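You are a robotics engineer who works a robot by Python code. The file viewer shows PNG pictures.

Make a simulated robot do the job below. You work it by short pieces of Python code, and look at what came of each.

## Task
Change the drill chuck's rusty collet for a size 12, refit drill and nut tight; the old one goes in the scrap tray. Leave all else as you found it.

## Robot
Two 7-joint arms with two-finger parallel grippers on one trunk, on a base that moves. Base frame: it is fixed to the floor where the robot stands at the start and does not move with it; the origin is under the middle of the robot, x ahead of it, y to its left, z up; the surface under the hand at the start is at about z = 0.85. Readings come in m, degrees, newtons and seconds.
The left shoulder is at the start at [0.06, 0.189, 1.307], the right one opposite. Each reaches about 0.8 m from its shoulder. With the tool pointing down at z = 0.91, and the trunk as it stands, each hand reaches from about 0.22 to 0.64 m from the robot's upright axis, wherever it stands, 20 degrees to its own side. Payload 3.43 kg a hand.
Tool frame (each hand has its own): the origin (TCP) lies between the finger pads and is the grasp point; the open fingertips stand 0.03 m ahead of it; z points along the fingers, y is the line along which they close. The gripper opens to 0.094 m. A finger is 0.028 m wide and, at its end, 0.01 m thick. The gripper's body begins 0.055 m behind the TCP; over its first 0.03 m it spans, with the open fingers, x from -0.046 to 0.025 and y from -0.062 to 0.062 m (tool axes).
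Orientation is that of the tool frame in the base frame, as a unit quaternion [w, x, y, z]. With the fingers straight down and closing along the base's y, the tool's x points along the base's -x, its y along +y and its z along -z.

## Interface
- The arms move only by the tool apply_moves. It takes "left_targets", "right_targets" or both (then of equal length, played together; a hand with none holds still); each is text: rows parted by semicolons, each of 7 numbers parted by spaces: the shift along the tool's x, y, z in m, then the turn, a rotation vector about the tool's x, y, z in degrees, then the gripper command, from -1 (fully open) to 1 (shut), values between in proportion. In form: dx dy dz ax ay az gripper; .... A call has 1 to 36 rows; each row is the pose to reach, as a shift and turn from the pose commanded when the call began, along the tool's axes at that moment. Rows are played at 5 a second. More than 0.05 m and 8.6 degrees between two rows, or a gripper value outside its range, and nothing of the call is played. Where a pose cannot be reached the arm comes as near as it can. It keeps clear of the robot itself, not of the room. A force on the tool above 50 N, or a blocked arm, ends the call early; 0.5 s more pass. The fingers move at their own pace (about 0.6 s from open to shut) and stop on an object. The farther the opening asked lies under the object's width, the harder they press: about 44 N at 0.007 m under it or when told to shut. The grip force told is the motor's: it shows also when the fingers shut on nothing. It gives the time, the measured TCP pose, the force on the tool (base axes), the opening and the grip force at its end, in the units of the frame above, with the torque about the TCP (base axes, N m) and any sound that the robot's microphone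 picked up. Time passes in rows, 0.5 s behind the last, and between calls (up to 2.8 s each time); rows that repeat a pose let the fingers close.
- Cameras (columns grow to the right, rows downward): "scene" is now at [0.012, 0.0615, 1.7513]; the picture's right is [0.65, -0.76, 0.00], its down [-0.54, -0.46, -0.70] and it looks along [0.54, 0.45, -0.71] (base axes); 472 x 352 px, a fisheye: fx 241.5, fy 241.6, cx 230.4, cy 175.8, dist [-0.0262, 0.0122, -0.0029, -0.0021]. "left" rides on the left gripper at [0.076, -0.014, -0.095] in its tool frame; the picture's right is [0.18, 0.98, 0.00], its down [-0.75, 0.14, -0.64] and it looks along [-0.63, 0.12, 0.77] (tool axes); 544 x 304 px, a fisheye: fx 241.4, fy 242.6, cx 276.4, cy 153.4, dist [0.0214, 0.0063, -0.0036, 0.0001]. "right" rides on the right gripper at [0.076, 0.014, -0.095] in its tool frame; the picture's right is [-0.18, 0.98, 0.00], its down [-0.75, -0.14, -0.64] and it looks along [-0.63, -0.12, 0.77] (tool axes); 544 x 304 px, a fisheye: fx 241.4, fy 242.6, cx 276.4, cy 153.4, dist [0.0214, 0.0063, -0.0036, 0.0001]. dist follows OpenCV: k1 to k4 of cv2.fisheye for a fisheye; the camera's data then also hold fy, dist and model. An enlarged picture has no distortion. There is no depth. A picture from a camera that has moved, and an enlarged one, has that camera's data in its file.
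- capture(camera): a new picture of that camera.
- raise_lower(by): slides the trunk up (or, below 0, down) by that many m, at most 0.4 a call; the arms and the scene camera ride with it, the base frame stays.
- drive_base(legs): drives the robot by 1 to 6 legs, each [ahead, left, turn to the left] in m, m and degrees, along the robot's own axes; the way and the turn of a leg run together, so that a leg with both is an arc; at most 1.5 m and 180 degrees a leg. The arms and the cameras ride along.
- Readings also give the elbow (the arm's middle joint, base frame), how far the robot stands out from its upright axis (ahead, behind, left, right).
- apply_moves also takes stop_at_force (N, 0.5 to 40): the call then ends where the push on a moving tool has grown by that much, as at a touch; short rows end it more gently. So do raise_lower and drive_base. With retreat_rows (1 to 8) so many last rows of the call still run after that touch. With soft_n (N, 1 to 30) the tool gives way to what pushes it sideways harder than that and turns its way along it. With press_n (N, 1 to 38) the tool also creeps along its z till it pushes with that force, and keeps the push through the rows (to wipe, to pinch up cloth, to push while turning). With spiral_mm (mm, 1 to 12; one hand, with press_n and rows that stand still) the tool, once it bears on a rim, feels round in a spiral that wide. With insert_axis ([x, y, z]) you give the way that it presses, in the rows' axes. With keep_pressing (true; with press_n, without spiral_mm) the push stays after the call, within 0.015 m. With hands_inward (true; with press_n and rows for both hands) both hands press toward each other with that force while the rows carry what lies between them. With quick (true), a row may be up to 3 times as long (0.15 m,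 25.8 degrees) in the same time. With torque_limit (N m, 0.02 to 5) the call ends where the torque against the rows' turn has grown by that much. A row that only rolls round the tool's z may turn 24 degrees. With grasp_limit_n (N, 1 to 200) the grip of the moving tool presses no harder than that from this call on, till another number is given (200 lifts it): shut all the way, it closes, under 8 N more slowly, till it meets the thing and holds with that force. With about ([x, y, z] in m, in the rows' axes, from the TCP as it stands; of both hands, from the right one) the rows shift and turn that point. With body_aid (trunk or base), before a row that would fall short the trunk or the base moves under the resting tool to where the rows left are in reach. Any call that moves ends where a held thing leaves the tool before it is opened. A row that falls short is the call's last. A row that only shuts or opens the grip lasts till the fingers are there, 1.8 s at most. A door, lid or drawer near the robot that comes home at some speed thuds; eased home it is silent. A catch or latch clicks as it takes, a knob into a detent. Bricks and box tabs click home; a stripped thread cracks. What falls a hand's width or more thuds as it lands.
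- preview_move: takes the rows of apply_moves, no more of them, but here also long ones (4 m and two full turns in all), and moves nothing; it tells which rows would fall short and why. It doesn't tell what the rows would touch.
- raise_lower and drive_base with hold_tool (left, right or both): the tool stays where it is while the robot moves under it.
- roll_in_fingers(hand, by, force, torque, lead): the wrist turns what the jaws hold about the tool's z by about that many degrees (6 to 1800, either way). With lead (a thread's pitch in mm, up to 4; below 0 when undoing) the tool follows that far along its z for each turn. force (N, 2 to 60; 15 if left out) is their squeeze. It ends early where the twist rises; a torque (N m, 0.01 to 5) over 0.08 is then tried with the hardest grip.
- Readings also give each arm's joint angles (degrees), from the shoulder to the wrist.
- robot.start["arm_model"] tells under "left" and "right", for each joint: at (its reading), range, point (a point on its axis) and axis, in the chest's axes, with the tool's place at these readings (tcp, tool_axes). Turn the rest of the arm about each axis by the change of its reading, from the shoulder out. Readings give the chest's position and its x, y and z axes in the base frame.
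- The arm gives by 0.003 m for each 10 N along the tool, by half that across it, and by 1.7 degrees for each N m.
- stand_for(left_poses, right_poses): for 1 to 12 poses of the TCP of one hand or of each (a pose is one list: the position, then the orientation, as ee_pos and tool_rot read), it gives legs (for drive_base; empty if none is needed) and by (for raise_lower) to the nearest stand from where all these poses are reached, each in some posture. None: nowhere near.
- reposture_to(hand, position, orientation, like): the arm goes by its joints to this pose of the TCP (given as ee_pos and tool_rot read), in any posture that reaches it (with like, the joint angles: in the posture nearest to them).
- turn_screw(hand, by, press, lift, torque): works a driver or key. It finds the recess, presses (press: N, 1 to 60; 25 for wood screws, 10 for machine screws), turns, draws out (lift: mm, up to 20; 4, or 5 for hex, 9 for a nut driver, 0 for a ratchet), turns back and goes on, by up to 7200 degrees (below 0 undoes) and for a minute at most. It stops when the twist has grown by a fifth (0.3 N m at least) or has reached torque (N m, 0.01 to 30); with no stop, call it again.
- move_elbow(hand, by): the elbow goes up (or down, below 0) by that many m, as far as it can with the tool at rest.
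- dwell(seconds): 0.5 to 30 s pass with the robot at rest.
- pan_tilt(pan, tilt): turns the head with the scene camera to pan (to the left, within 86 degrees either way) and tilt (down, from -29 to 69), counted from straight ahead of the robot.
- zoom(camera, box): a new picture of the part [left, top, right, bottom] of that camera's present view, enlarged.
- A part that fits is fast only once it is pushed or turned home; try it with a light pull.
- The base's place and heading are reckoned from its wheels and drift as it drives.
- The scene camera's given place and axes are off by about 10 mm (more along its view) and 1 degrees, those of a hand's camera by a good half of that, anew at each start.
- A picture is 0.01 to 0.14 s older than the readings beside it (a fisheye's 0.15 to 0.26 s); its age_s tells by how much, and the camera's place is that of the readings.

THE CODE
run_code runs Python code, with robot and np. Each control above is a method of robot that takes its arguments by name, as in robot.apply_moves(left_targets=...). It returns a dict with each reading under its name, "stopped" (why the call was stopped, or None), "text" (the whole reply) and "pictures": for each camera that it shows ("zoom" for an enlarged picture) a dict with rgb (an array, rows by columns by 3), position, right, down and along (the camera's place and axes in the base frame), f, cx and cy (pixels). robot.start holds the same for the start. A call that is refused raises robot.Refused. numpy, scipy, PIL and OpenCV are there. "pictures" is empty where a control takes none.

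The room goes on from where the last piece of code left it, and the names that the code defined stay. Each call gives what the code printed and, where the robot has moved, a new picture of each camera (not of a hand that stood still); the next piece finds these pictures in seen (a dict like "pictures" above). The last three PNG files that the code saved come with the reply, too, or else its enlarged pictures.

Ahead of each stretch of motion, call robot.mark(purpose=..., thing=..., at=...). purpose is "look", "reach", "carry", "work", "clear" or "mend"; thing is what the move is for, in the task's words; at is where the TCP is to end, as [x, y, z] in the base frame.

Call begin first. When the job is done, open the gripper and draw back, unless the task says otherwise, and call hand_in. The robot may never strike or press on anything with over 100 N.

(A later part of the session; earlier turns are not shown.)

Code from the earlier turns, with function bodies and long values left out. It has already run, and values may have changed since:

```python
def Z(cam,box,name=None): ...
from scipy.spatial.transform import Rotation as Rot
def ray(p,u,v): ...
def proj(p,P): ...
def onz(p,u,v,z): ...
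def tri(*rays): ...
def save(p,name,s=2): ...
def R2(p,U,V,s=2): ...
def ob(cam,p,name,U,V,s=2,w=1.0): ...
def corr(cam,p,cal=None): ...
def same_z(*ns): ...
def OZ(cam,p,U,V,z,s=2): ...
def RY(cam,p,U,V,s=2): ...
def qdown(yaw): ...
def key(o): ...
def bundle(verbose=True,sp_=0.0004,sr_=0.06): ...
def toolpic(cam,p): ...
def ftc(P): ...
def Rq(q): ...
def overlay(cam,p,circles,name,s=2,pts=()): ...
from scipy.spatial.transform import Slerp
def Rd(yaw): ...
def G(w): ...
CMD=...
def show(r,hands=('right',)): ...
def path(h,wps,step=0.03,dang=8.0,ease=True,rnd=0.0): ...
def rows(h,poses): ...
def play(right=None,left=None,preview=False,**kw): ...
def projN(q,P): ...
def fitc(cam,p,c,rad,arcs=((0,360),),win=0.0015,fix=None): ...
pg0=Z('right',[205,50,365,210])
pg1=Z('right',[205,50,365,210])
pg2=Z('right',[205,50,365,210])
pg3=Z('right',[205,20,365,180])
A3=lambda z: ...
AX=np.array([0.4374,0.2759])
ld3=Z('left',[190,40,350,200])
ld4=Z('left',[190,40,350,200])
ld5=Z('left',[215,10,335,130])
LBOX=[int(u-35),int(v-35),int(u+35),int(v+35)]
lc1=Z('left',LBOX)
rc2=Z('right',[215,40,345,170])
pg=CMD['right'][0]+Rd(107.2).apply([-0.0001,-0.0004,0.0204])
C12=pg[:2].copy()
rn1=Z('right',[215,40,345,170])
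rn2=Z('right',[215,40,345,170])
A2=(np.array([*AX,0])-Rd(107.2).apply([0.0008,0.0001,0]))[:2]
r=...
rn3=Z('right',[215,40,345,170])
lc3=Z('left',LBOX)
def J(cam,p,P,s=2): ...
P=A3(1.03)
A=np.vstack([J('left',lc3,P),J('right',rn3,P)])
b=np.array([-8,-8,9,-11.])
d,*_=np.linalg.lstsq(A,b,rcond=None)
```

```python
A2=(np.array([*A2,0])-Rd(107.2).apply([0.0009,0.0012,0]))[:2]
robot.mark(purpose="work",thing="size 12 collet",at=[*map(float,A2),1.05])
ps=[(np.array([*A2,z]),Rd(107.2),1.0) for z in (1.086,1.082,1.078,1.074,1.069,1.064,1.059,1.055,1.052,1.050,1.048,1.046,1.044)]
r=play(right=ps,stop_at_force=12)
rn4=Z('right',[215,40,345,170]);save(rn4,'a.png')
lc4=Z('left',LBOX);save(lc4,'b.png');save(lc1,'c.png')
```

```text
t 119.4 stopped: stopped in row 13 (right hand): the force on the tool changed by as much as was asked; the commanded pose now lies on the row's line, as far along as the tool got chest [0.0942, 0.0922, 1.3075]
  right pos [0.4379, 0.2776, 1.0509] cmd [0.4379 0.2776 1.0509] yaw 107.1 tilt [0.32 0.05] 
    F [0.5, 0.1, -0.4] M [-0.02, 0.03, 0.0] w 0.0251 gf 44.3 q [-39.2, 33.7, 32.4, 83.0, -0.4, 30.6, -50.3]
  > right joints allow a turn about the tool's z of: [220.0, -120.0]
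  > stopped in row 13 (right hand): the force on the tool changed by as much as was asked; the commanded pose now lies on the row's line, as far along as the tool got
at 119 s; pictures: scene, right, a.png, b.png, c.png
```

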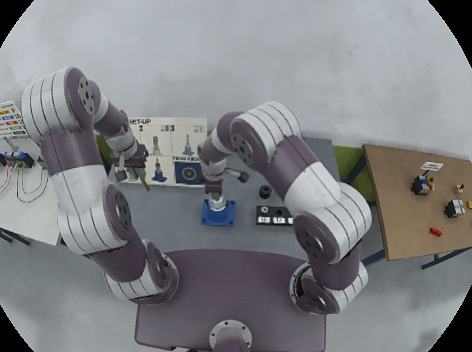

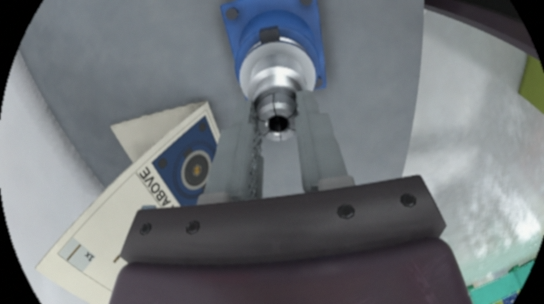

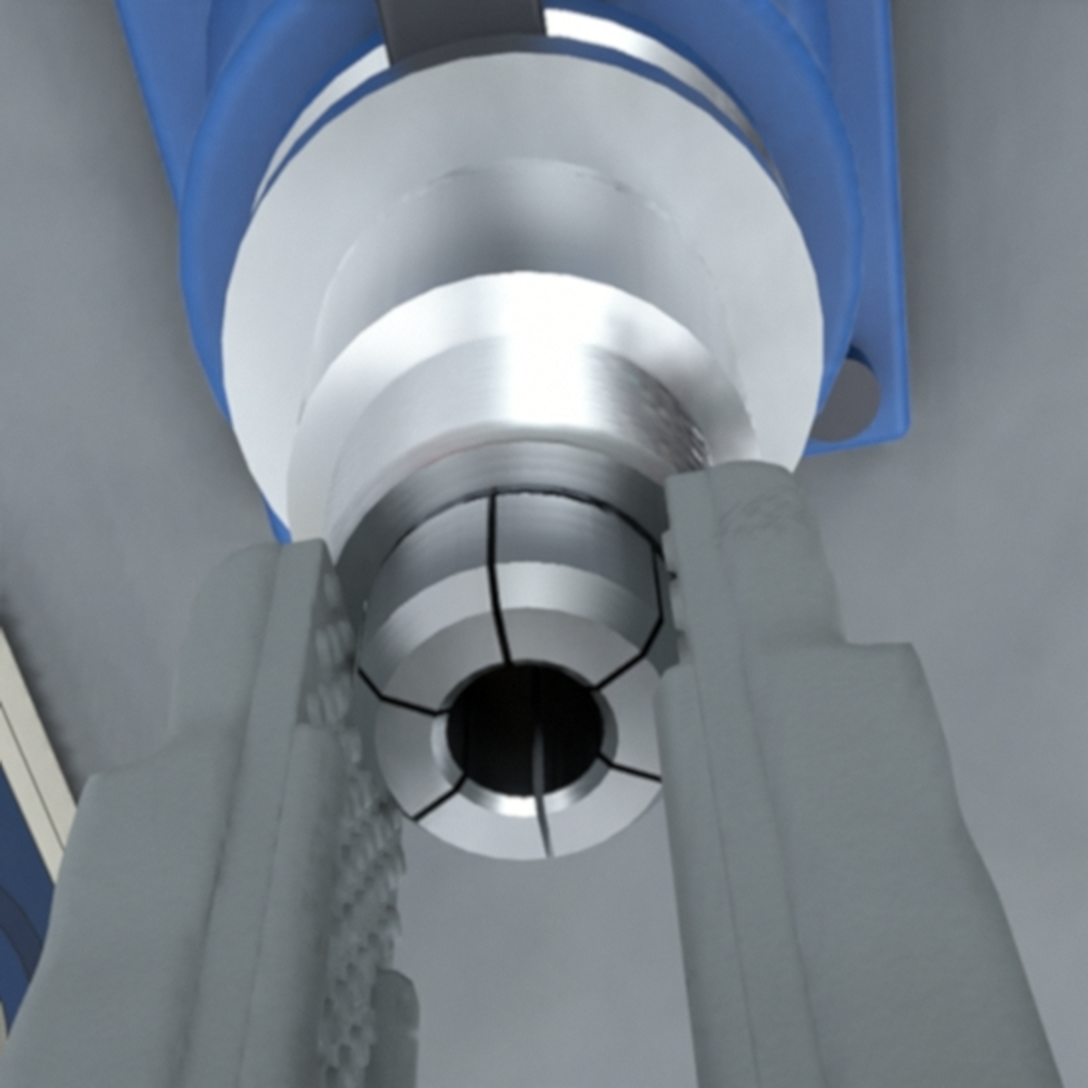

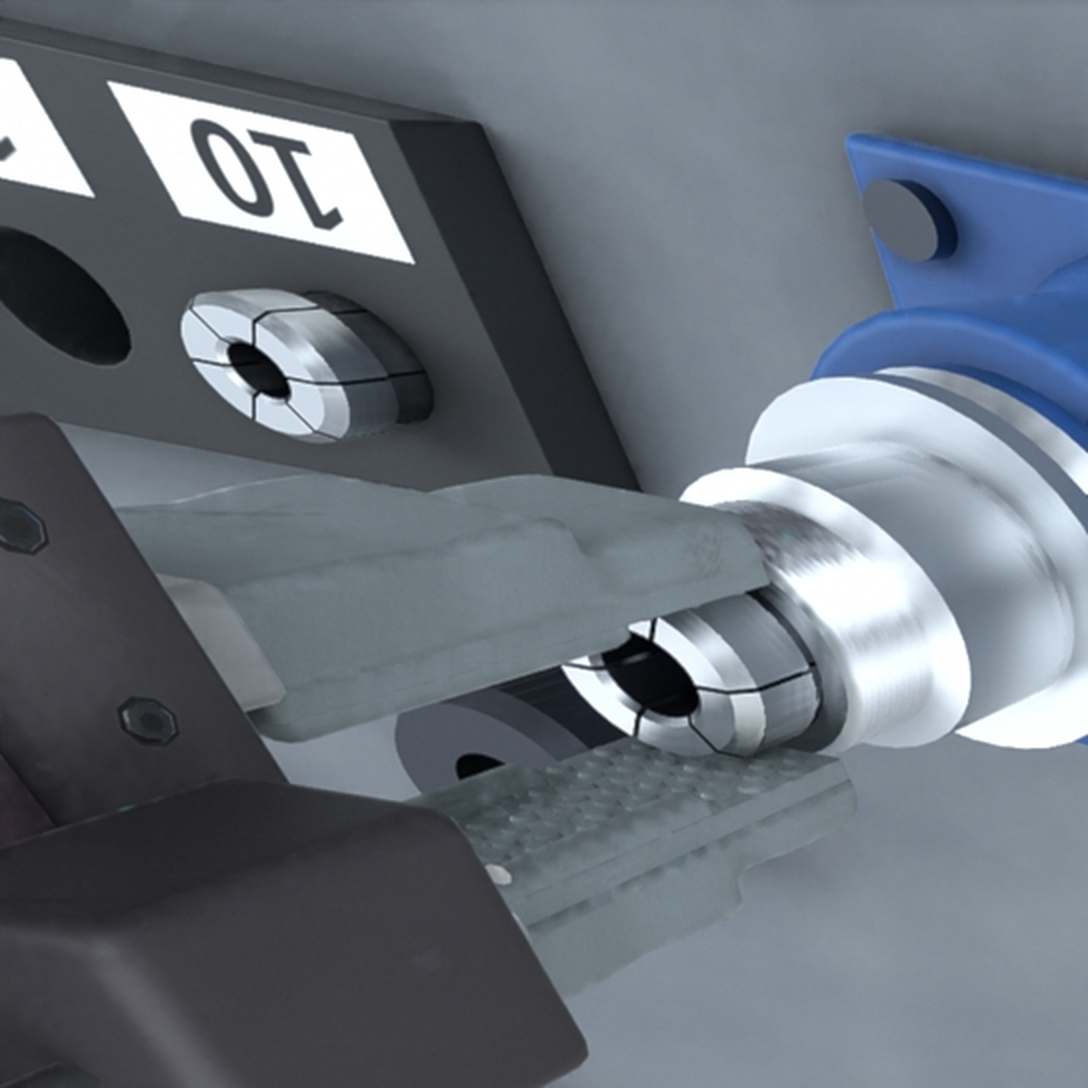

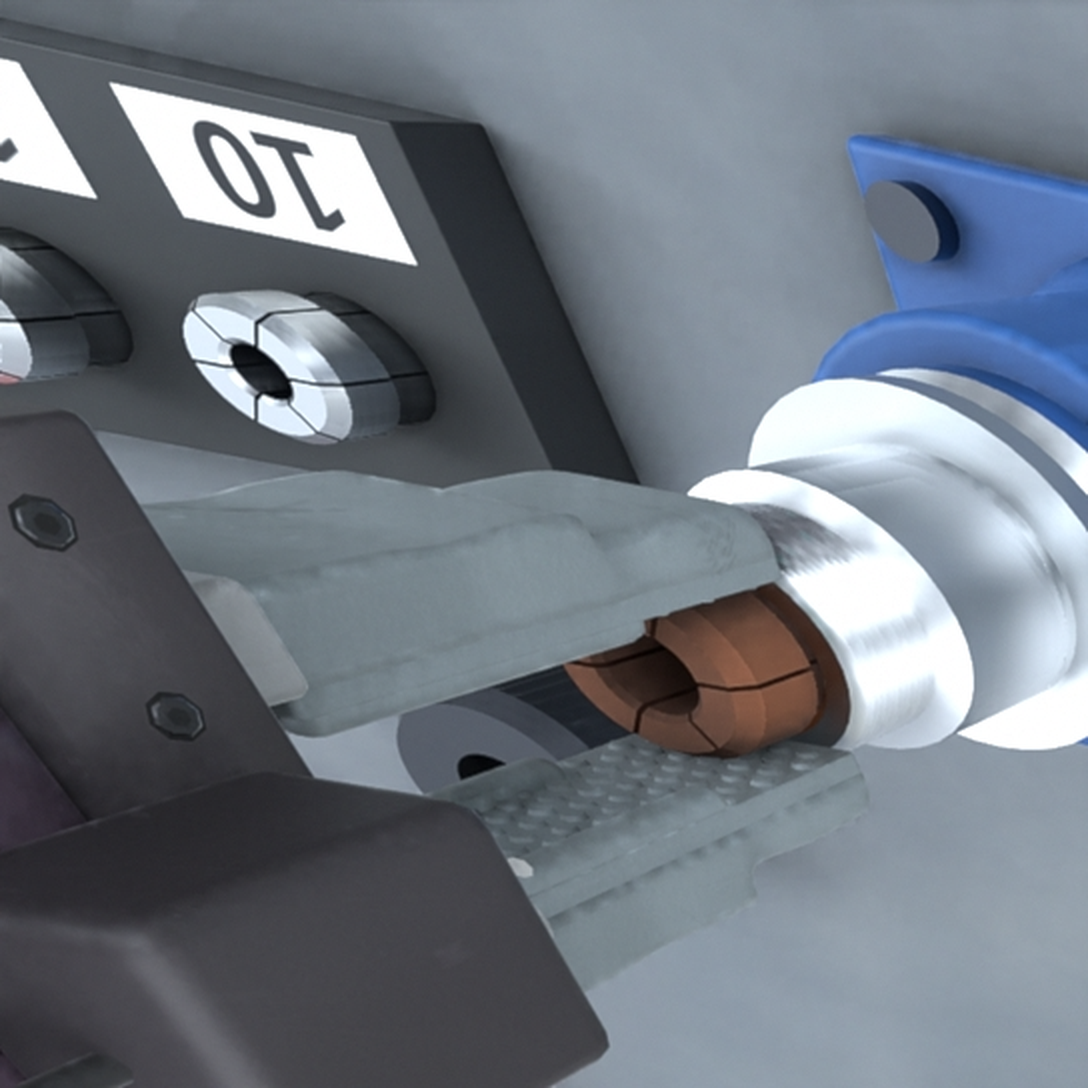

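```python
CMD['right'][0]=np.array([0.4378,0.2772,1.0507]);CMD['right'][1]=Slerp([0,1],Rot.concatenate([Rd(107.2),CMD['right'][1]]))(0.7)
p0,R0,_=CMD['right']
robot.mark(purpose="clear",thing="size 12 collet",at=list(map(float,p0)))
r=play(right=[(p0,R0,G(.042))])
robot.mark(purpose="carry",thing="drill",at=[*map(float,AX),1.16])
NP=np.array([0.5888,0.1278])
pr=path('right',[([*p0[:2],1.095],None,None),([0.55,0.16,1.08],Rd(107.2),G(.06)),([*NP,1.0],None,G(.068)),([*NP,0.93],None,None)],step=0.028,rnd=0.02)
pl=path('left',[([*AX,1.185],None,None),([*AX,1.159],None,None)],step=0.018,rnd=0.012)
pl=[tuple(CMD['left'])]*2+pl
print(len(pl),len(pr),[round(float(np.linalg.norm(pl[min(i,len(pl)-1)][0][:2]-pr[min(i,len(pr)-1)][0][:2])),3) for i in range(len(pl))])
r=play(right=pr,left=pl)
ld6=Z('left',[215,10,335,130]);save(ld6,'a.png')
sC5=Z('scene',[188,172,248,232]);save(sC5,'b.png')
pn1=Z('right',[205,50,365,210]);save(pn1,'c.png')
```

```text
t 120.0 stopped: None chest [0.0944, 0.0924, 1.3076]
  right pos [0.4381, 0.2777, 1.0511] cmd [0.4378 0.2772 1.0507] yaw 107.1 tilt [ 0.25 -0.04] 
    F [-0.1, -0.7, -0.6] M [0.01, 0.0, 0.0] w 0.0423 gf 0.1 q [-39.2, 33.8, 32.3, 83.0, -0.4, 30.8, -50.2]
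  > right joints allow a turn about the tool's z of: [220.0, -120.0]
19 16 [0.23, 0.231, 0.236, 0.246, 0.254, 0.263, 0.271, 0.28, 0.285, 0.284, 0.281, 0.278, 0.268, 0.252, 0.236, 0.221, 0.212, 0.212, 0.212]
t 124.9 stopped: None chest [0.0964, 0.0912, 1.3053]
  right pos [0.5887, 0.1273, 0.9298] cmd [0.5888 0.1278 0.93  ] yaw 107.2 tilt [-0.07 -0.09] 
    F [-0.4, -0.3, 0.3] M [0.01, 0.0, -0.02] w 0.0673 gf 0.1 q [-10.4, 54.6, 33.0, 68.9, -0.2, 23.4, -79.5]
  left pos [0.4373, 0.2769, 1.1567] cmd [0.4374 0.2759 1.159 ] yaw 17.4 tilt [-0.03  0.23] 
    F [-0.6, 0.6, -1.2] M [-0.02, 0.01, 0.0] w 0.0114 gf 44.3 q [-19.6, 20.0, 11.5, 115.9, -0.6, 32.5, 20.2]
  > left joints allow a turn about the tool's z of: [190.0, -150.0]
  > right joints allow a turn about the tool's z of: [250.0, -90.0]
at 125 s; pictures: scene, right, left, a.png, b.png, c.png
```

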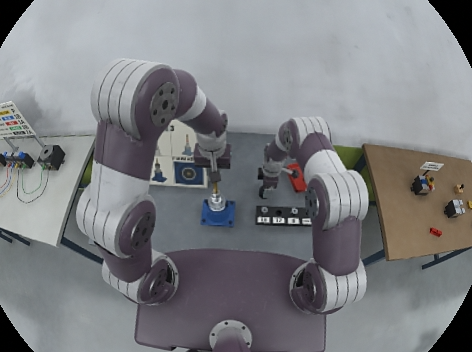

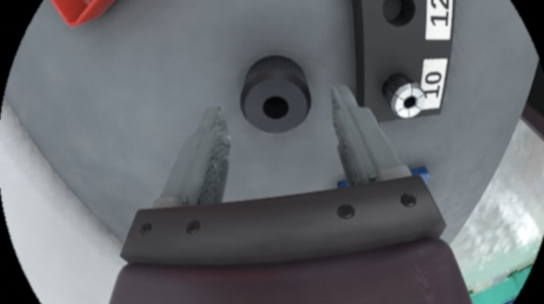

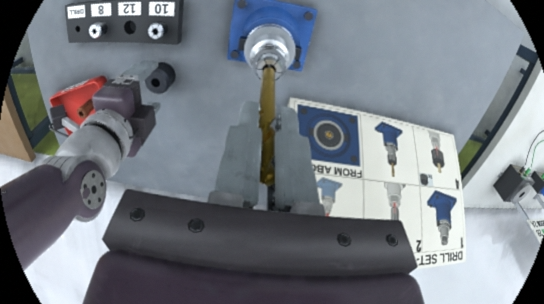

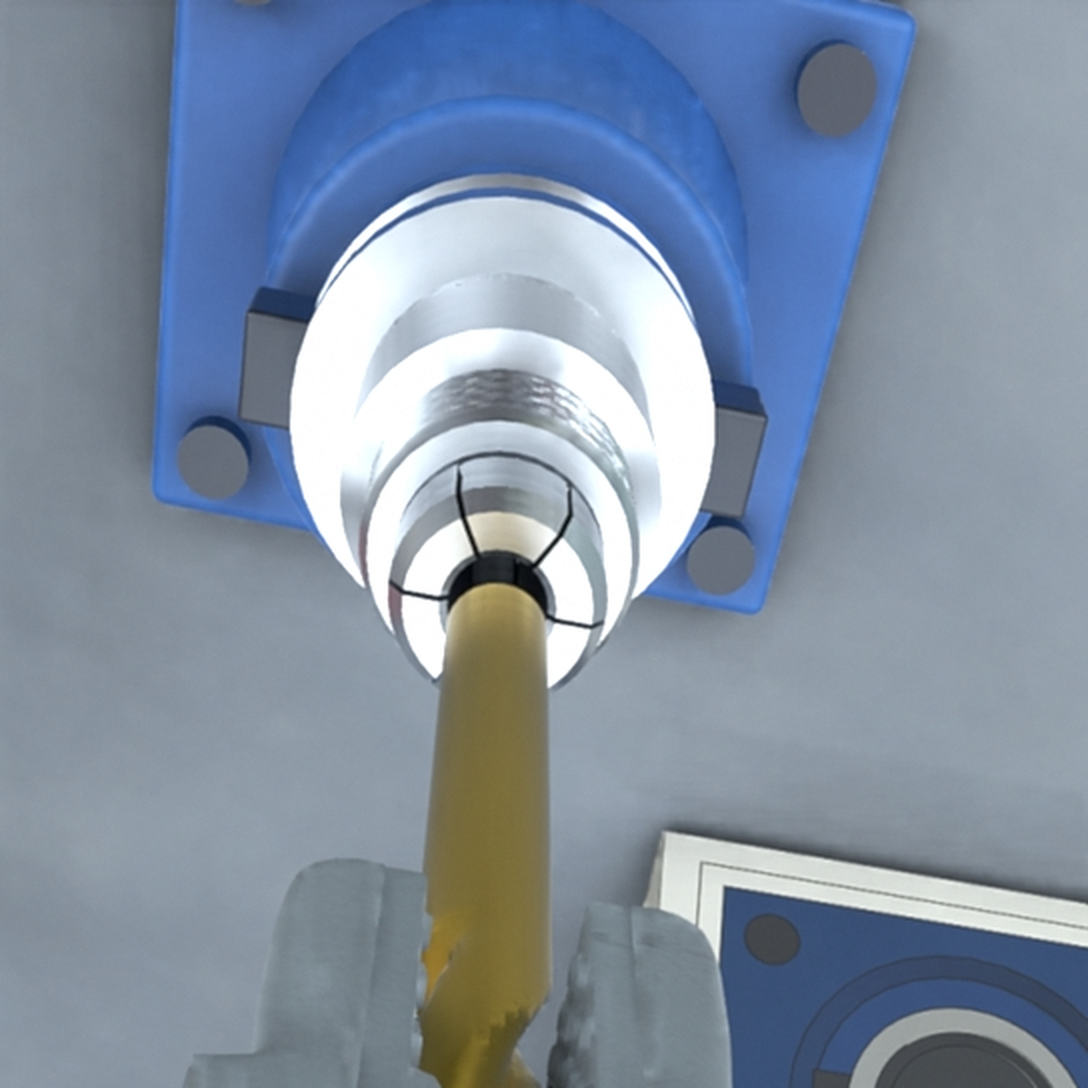

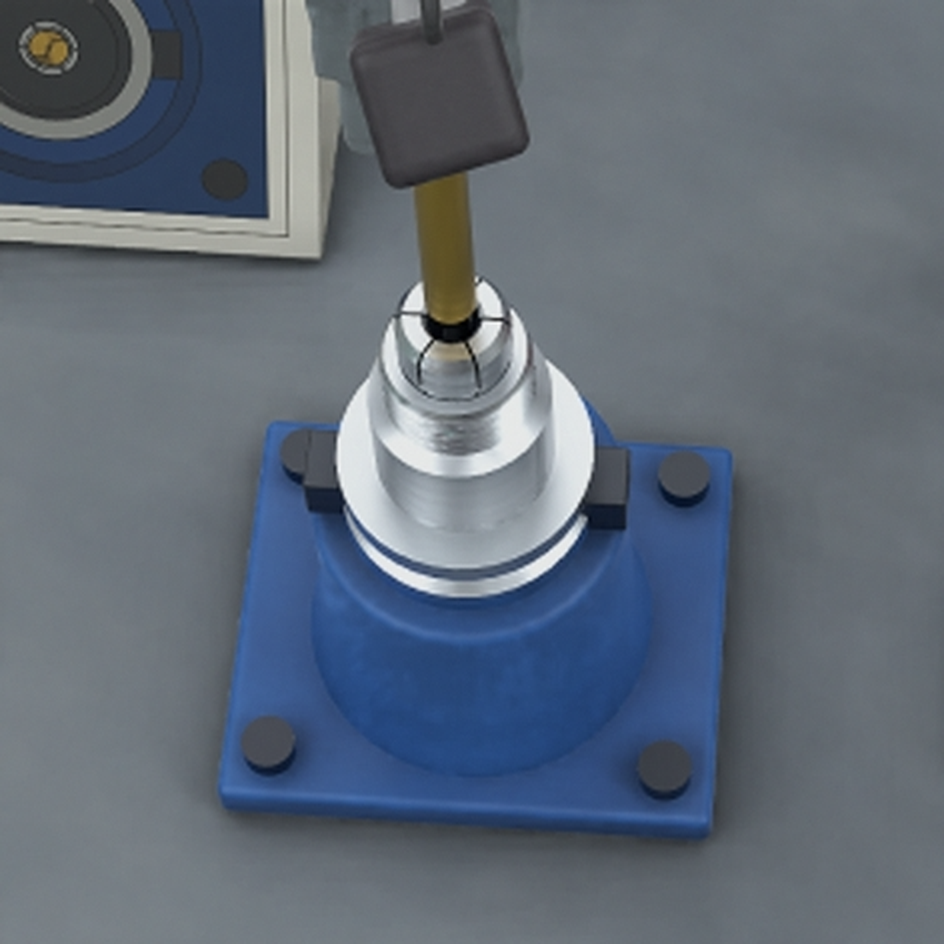

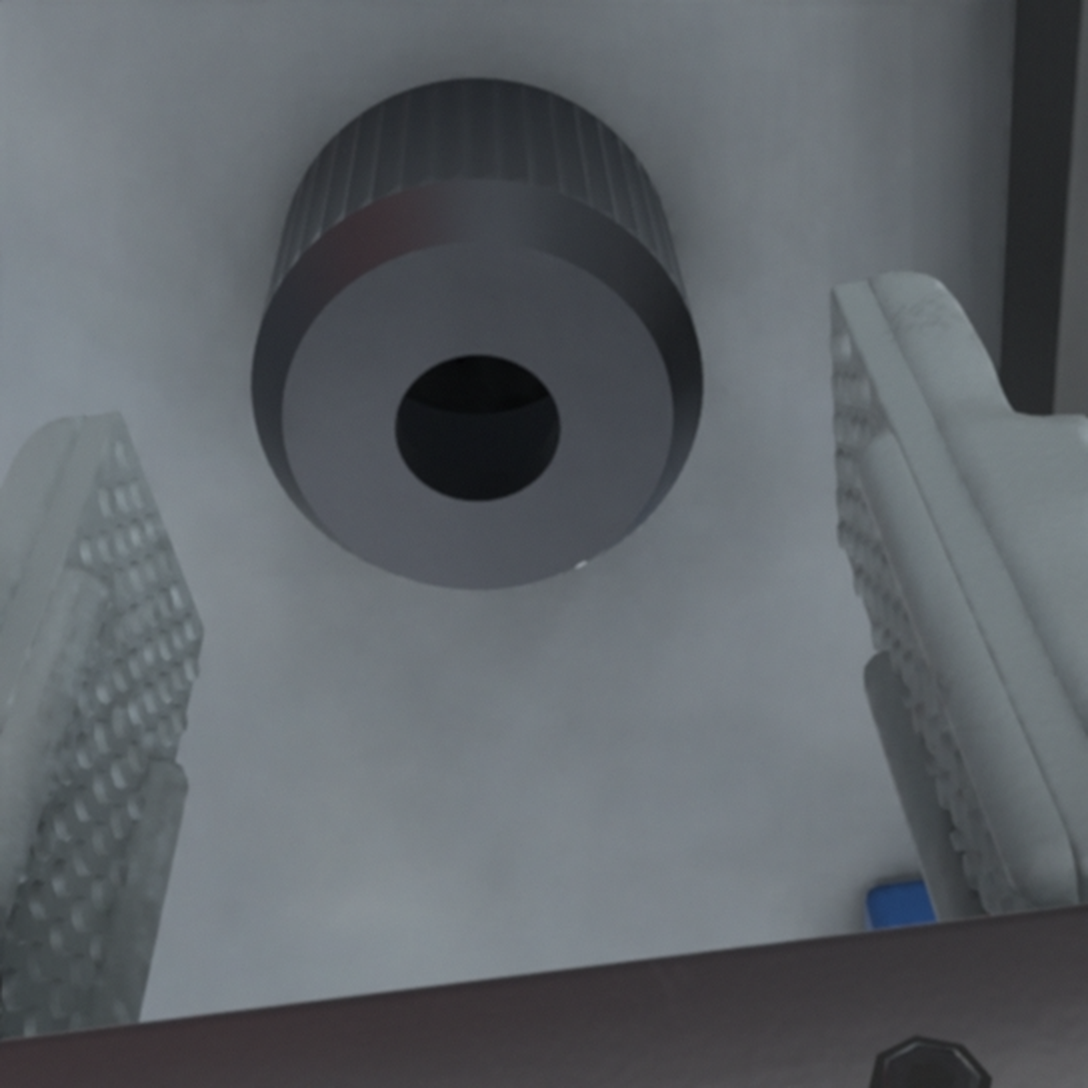

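```python
tp5=toolpic('left',ld5);tp6=toolpic('left',ld6);tp3=toolpic('left',ld3);tp4=toolpic('left',ld4)
for nm,tp,z in (('grip',tp3,.0515),('+20',tp4,.0715),('out',tp5,.1215),('now',tp6,.1255)):
    print(nm,'flange',fitc('left',tp,[0,0,z+.066],.0311,arcs=((-115,115),),win=.002,fix='r'),'collet',fitc('left',tp,[0,0,z+.0025],.0133,arcs=((-140,-85),(85,140)),win=.001))
print('top now',fitc('left',tp6,[0,0,.1255],.0114,arcs=((-130,130),),win=.001))
print('end',fitc('left',tp6,[0,0,.1195],.0058,arcs=((-70,70),),win=.001))
print('end edges',OZ('left',tp6,449,622,.116),OZ('left',tp6,547,634,.116),OZ('left',tp6,498,585,.1195),OZ('left',tp6,498,585,.1185))
print('nut',fitc('right',toolpic('right',pn1),[0,0,.043],.00877,win=.003,fix='r'))
```

```text
grip flange (array([ 0.0009, -0.0008,  0.1183]), 0.0311, np.float64(0.9)) collet (array([ 0.0007, -0.0002,  0.054 ]), np.float64(0.01351), np.float64(0.42))
+20 flange (array([ 0.0009, -0.0006,  0.1364]), 0.0311, np.float64(0.79)) collet (array([-0.0003,  0.    ,  0.074 ]), np.float64(0.01341), np.float64(0.79))
out flange (array([0.0013, 0.0001, 0.1846]), 0.0311, np.float64(0.68)) collet (array([-0.0005,  0.0007,  0.124 ]), np.float64(0.01355), np.float64(0.76))
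now flange (array([ 0.0014, -0.0008,  0.19  ]), 0.0311, np.float64(0.73)) collet (array([ 0.0013, -0.0003,  0.128 ]), np.float64(0.01333), np.float64(0.45))
top now (array([-0.0003, -0.0002,  0.1255]), np.float64(0.01157), np.float64(0.98))
end (array([-0.001 , -0.0001,  0.1195]), np.float64(0.00616), np.float64(0.94))
end edges [ 0.0008 -0.0059  0.116 ] [0.0015 0.0056 0.116 ] [ 0.0048 -0.0009  0.1195] [ 0.0052 -0.0009  0.1185]
nut (array([-0.0012, -0.0015,  0.0414]), 0.00877, np.float64(0.98))
at 125 s; pictures: none, as the robot has not moved
```

```python
robot.mark(purpose="work",thing="drill",at=[*map(float,AX),1.085])
AL=(np.array([*AX,0])+Rd(17.2).apply([0.0003,-0.0001,0]))[:2]
zs=[1.156,1.153,1.150,1.147]+list(np.arange(1.142,1.09,-0.005))+[1.089,1.086,1.084,1.082,1.080,1.078]
r=play(left=[(np.array([*AL,z]),Rd(17.2),1.0) for z in zs],stop_at_force=10)
ld7=Z('left',[190,40,350,200]);save(ld7,'a.png')
```

```text
t 129.4 stopped: stopped in row 20 (left hand): the force on the tool changed by as much as was asked; the commanded pose now lies on the row's line, as far along as the tool got chest [0.0964, 0.091, 1.3052]
  left pos [0.4376, 0.2757, 1.0853] cmd [0.4376 0.2757 1.0853] yaw 17.4 tilt [-0.03  0.23] 
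    F [0.7, 0.5, -0.7] M [0.06, -0.05, 0.0] w 0.0114 gf 43.8 q [-19.8, 28.4, 17.3, 113.7, -1.1, 20.5, 20.8]
  > left joints allow a turn about the tool's z of: [190.0, -150.0]
  > stopped in row 20 (left hand): the force on the tool changed by as much as was asked; the commanded pose now lies on the row's line, as far along as the tool got
at 129 s; pictures: scene, left, a.png
```

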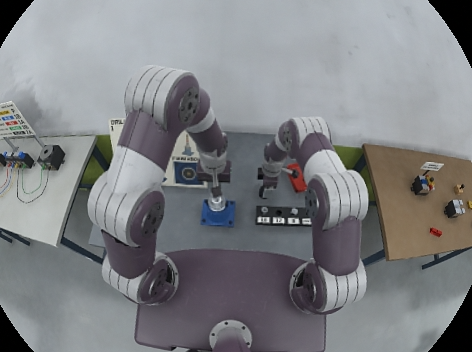

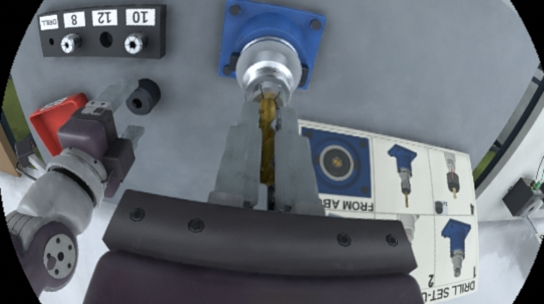

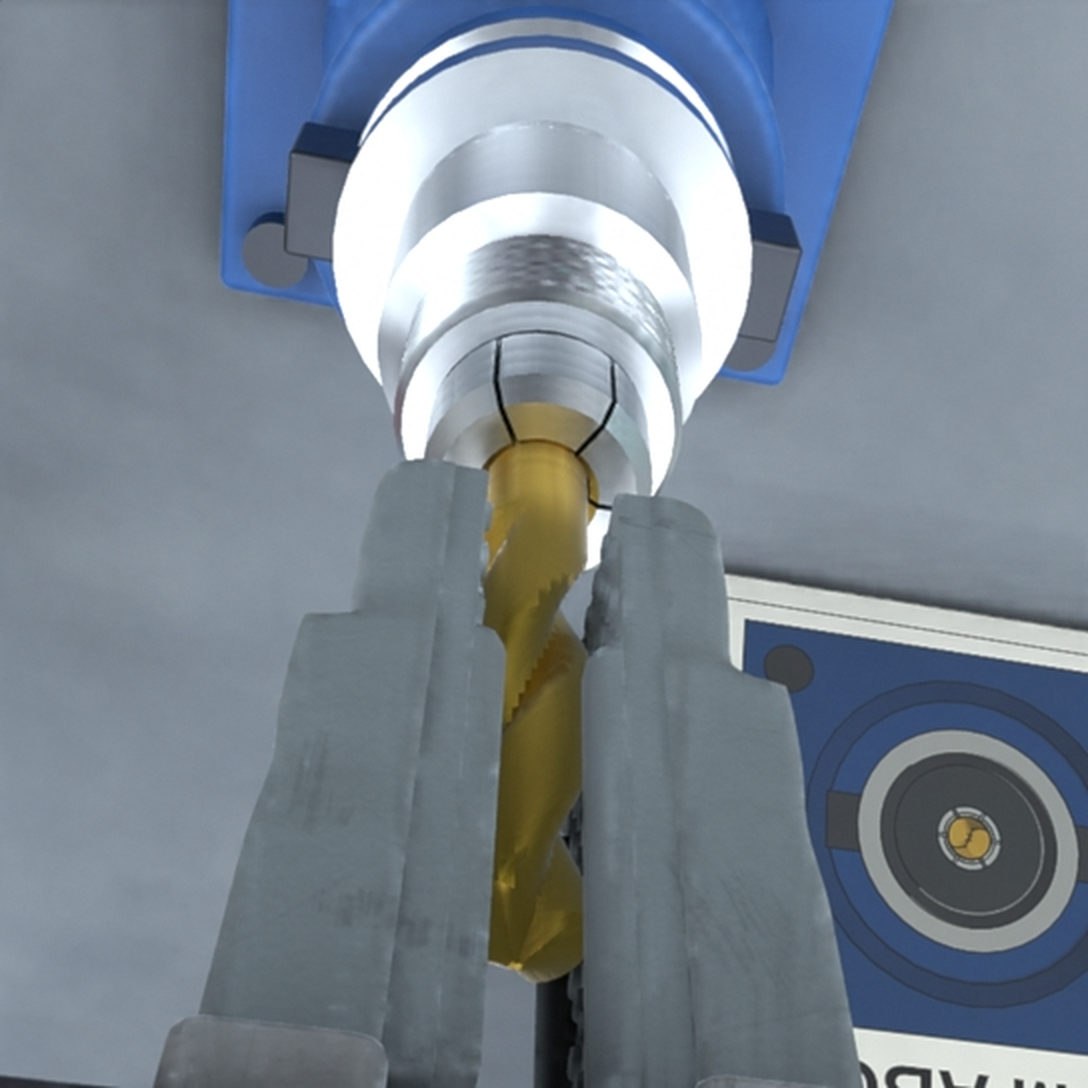

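```python
p0,R0,_=CMD['left']
pg=CMD['right'][0]+Rd(107.2).apply([-0.0010,-0.0015,0.0260]);NP=pg[:2].copy()
robot.mark(purpose="reach",thing="chuck nut",at=list(map(float,pg)))
keep=CMD['left'];CMD['left']=[p0,R0,G(.036)]
pl=[(p0,R0,G(.036))]*3+path('left',[([*p0[:2],1.175],None,G(.05)),([0.35,0.49,1.19],Rd(17.2),-1.0)],step=0.028,rnd=0.015);CMD['left']=keep
pr=path('right',[(pg,None,G(.062))],step=0.006);pr+=[(pg,Rd(107.2),G(.062)),(pg,Rd(107.2),1.0)]
r=play(right=pr,left=pl)
pn2=Z('right',[205,50,365,210]);save(pn2,'a.png')
print('nut',fitc('right',toolpic('right',pn2),[0,0,.0155],.00877,win=.003,fix='r'))
u,v=proj(robot.capture(camera='left')['pictures']['left'],[*AX,1.05]);LBOX=[int(u-38),int(v-38),int(u+38),int(v+38)];print(LBOX)
lc5=Z('left',LBOX);save(lc5,'b.png')
sC6=Z('scene',[188,172,248,232]);save(sC6,'c.png')
```

```text
t 133.7 stopped: None chest [0.0946, 0.0923, 1.3054]
  right pos [0.589, 0.1299, 0.9039] cmd [0.5899 0.1292 0.904 ] yaw 107.4 tilt [-0.07 -0.09] 
    F [0.3, -1.8, 1.8] M [0.02, -0.03, -0.03] w 0.0497 gf 43.8 q [-10.4, 59.8, 32.3, 65.1, -0.1, 22.8, -79.7]
  left pos [0.3489, 0.4901, 1.1901] cmd [0.35 0.49 1.19] yaw 16.9 tilt [ 0.02 -0.11] 
    F [0.8, -0.9, 0.4] M [0.0, -0.01, -0.04] w 0.0923 gf 0.0 q [21.1, 12.8, 11.8, 118.4, 0.3, 36.9, -21.7]
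  > left joints allow a turn about the tool's z of: [150.0, -190.0]
  > right joints allow a turn about the tool's z of: [250.0, -90.0]
nut (array([0.0002, 0.0001, 0.0159]), 0.00877, np.float64(0.98))
[46, 24, 122, 100]
at 134 s; pictures: scene, right, left, a.png, b.png, c.png
```

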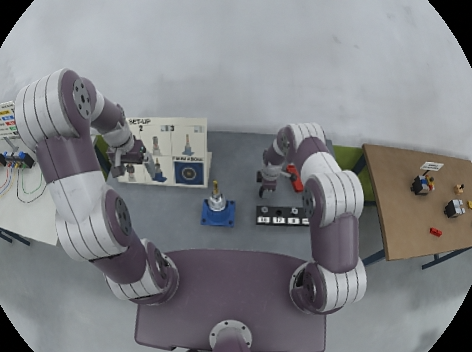

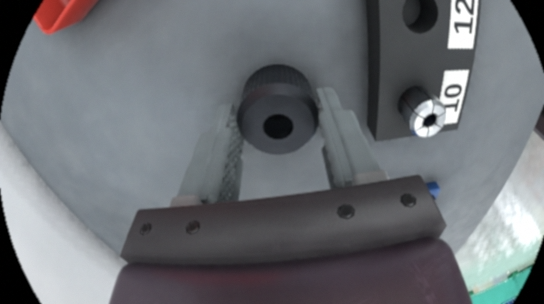

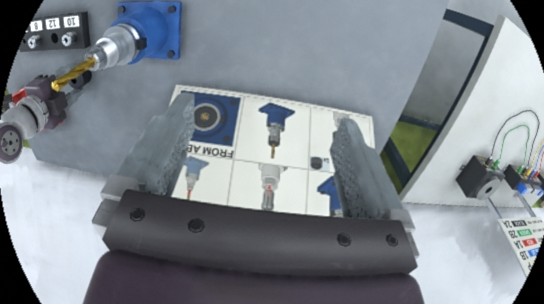

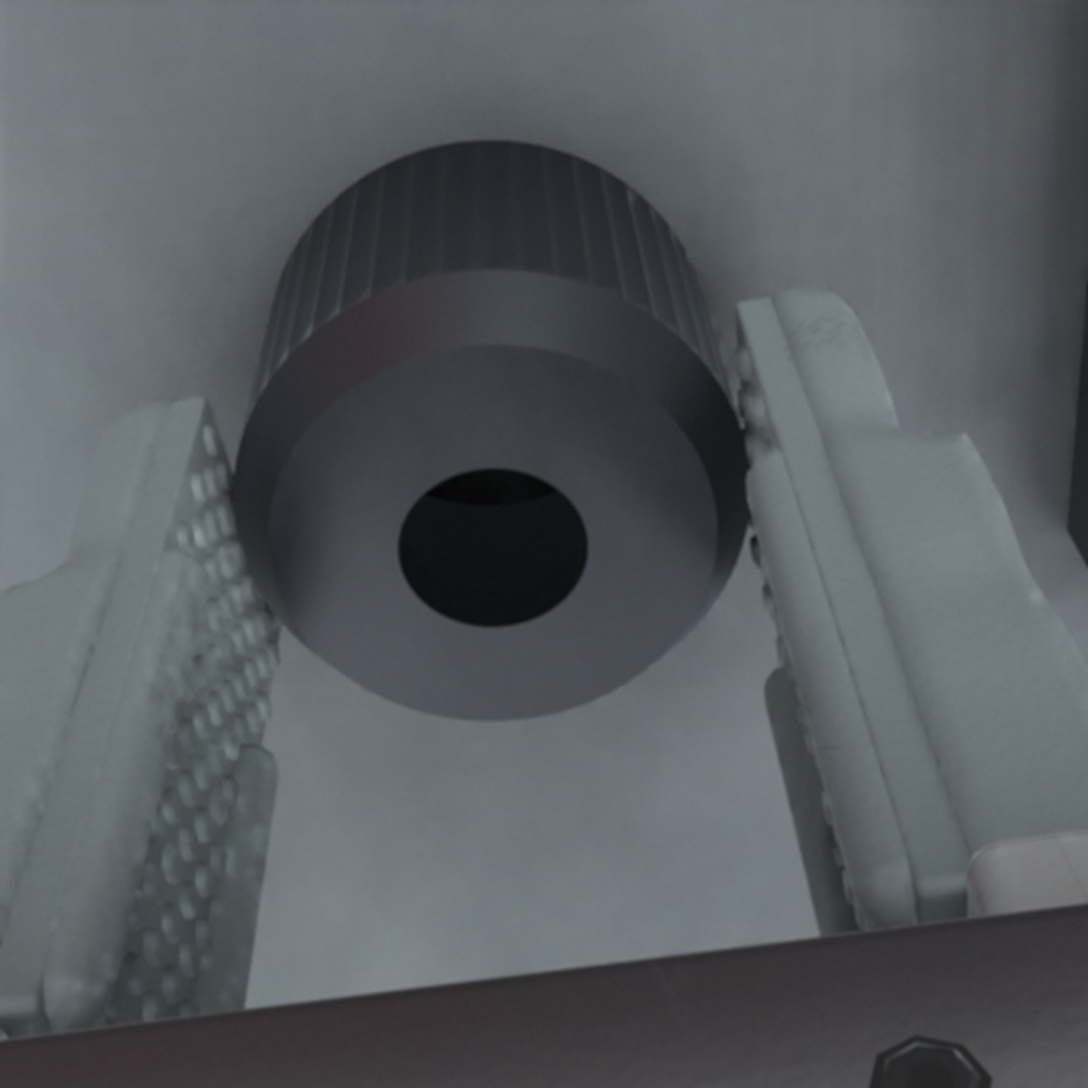

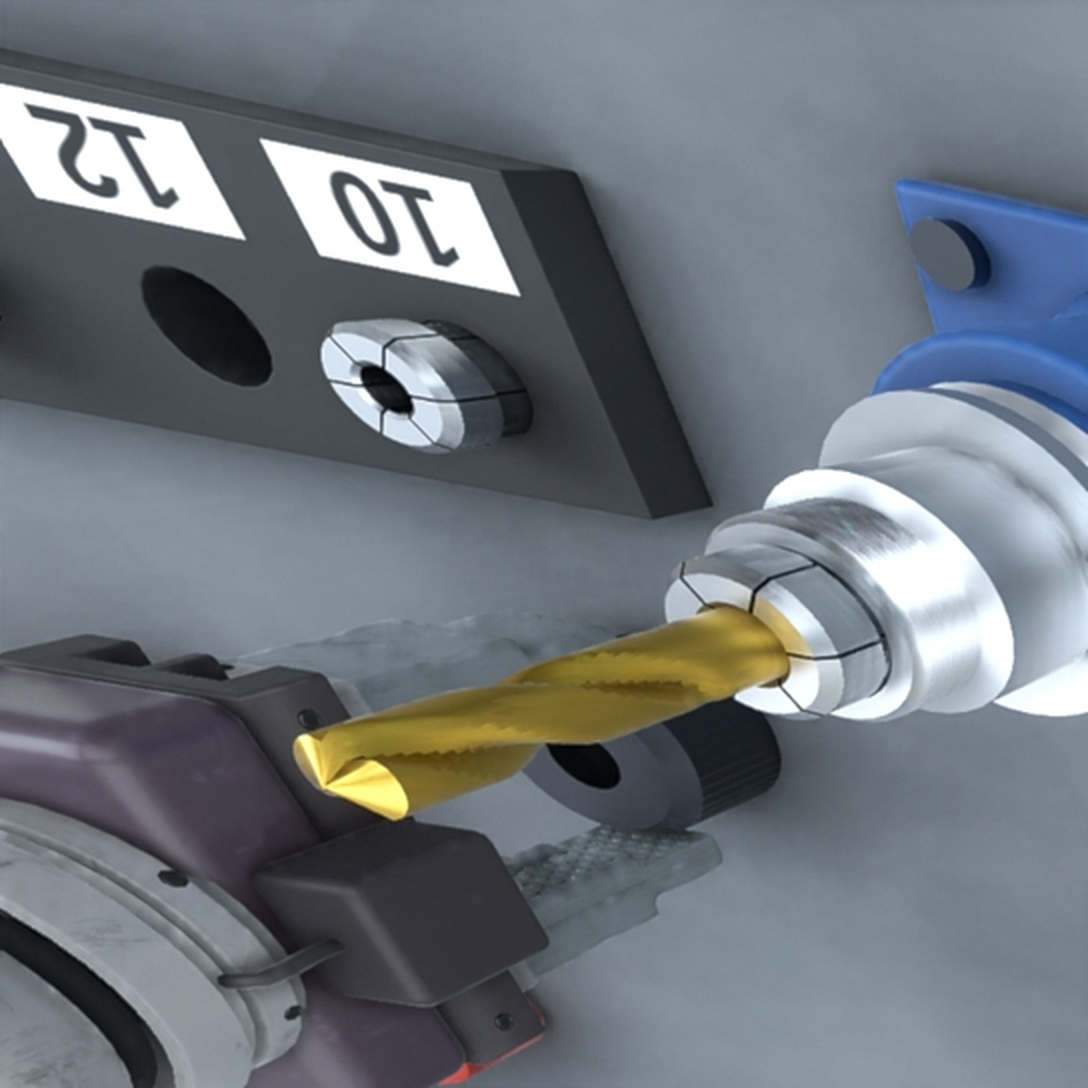

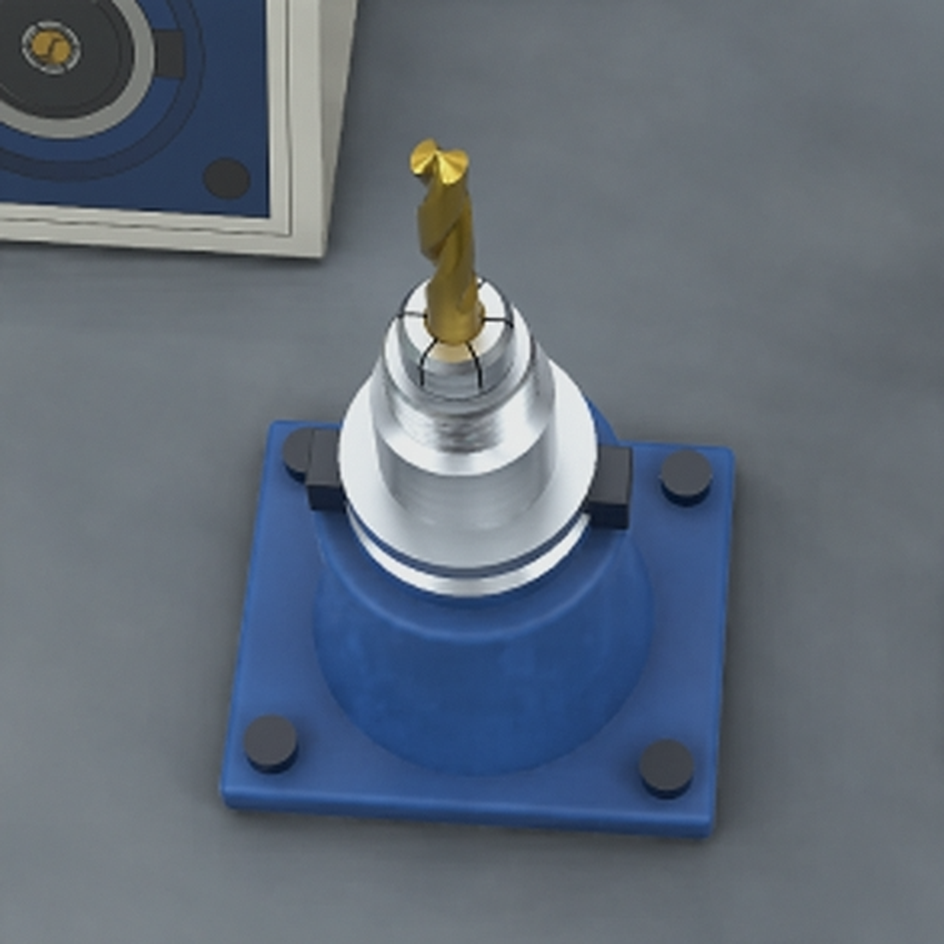

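```python
robot.mark(purpose="carry",thing="chuck nut",at=[*map(float,AX),1.063])
AN=np.array([0.4378,0.2763])
ps=path('right',[([*NP,0.95],Rd(112),None),([0.56,0.155,1.10],Rd(150),None),([0.49,0.225,1.19],Rd(182),None),([*AN,1.19],Rd(197.2),None),([*AN,1.172],None,None)],step=0.032,rnd=0.015)
play(right=ps,preview=True)
r=play(right=ps)
pg4=Z('right',[205,20,365,180]);save(pg4,'a.png')
for p,z in ((pg3,1.1805),(pg4,1.172),(pg2,1.0655),(pg1,1.058),(pg0,1.055)):
    print(fitc('right',toolpic('right',p),[0,0,z-0.969],.0309,arcs=((-120,-45),(45,120)),win=.003))
save(Z('left',[20,40,110,130]),'b.png')
save(Z('scene',[188,160,248,220]),'c.png')
```

```text
16 rows every row is in reach
t 137.9 stopped: None chest [0.094, 0.0929, 1.3055]
  right pos [0.4356, 0.2756, 1.1709] cmd [0.4378 0.2763 1.172 ] yaw -162.8 tilt [-0.23 -0.03] 
    F [1.3, -0.3, -3.3] M [-0.03, -0.02, 0.01] w 0.0497 gf 43.9 q [-39.2, 20.8, 25.9, 87.2, 0.1, 46.1, -140.8]
  > right joints allow a turn about the tool's z of: [310.0, -30.0]
(array([-0.0004,  0.0001,  0.2115]), np.float64(0.03112), np.float64(0.82))
(array([0.0035, 0.0008, 0.203 ]), np.float64(0.03111), np.float64(0.7))
(array([0.0006, 0.0005, 0.0965]), np.float64(0.03077), np.float64(0.66))
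(array([0.0011, 0.0002, 0.089 ]), np.float64(0.03077), np.float64(0.7))
(array([0.0013, 0.0002, 0.086 ]), np.float64(0.03066), np.float64(0.74))
at 138 s; pictures: scene, right, a.png, b.png, c.png
```

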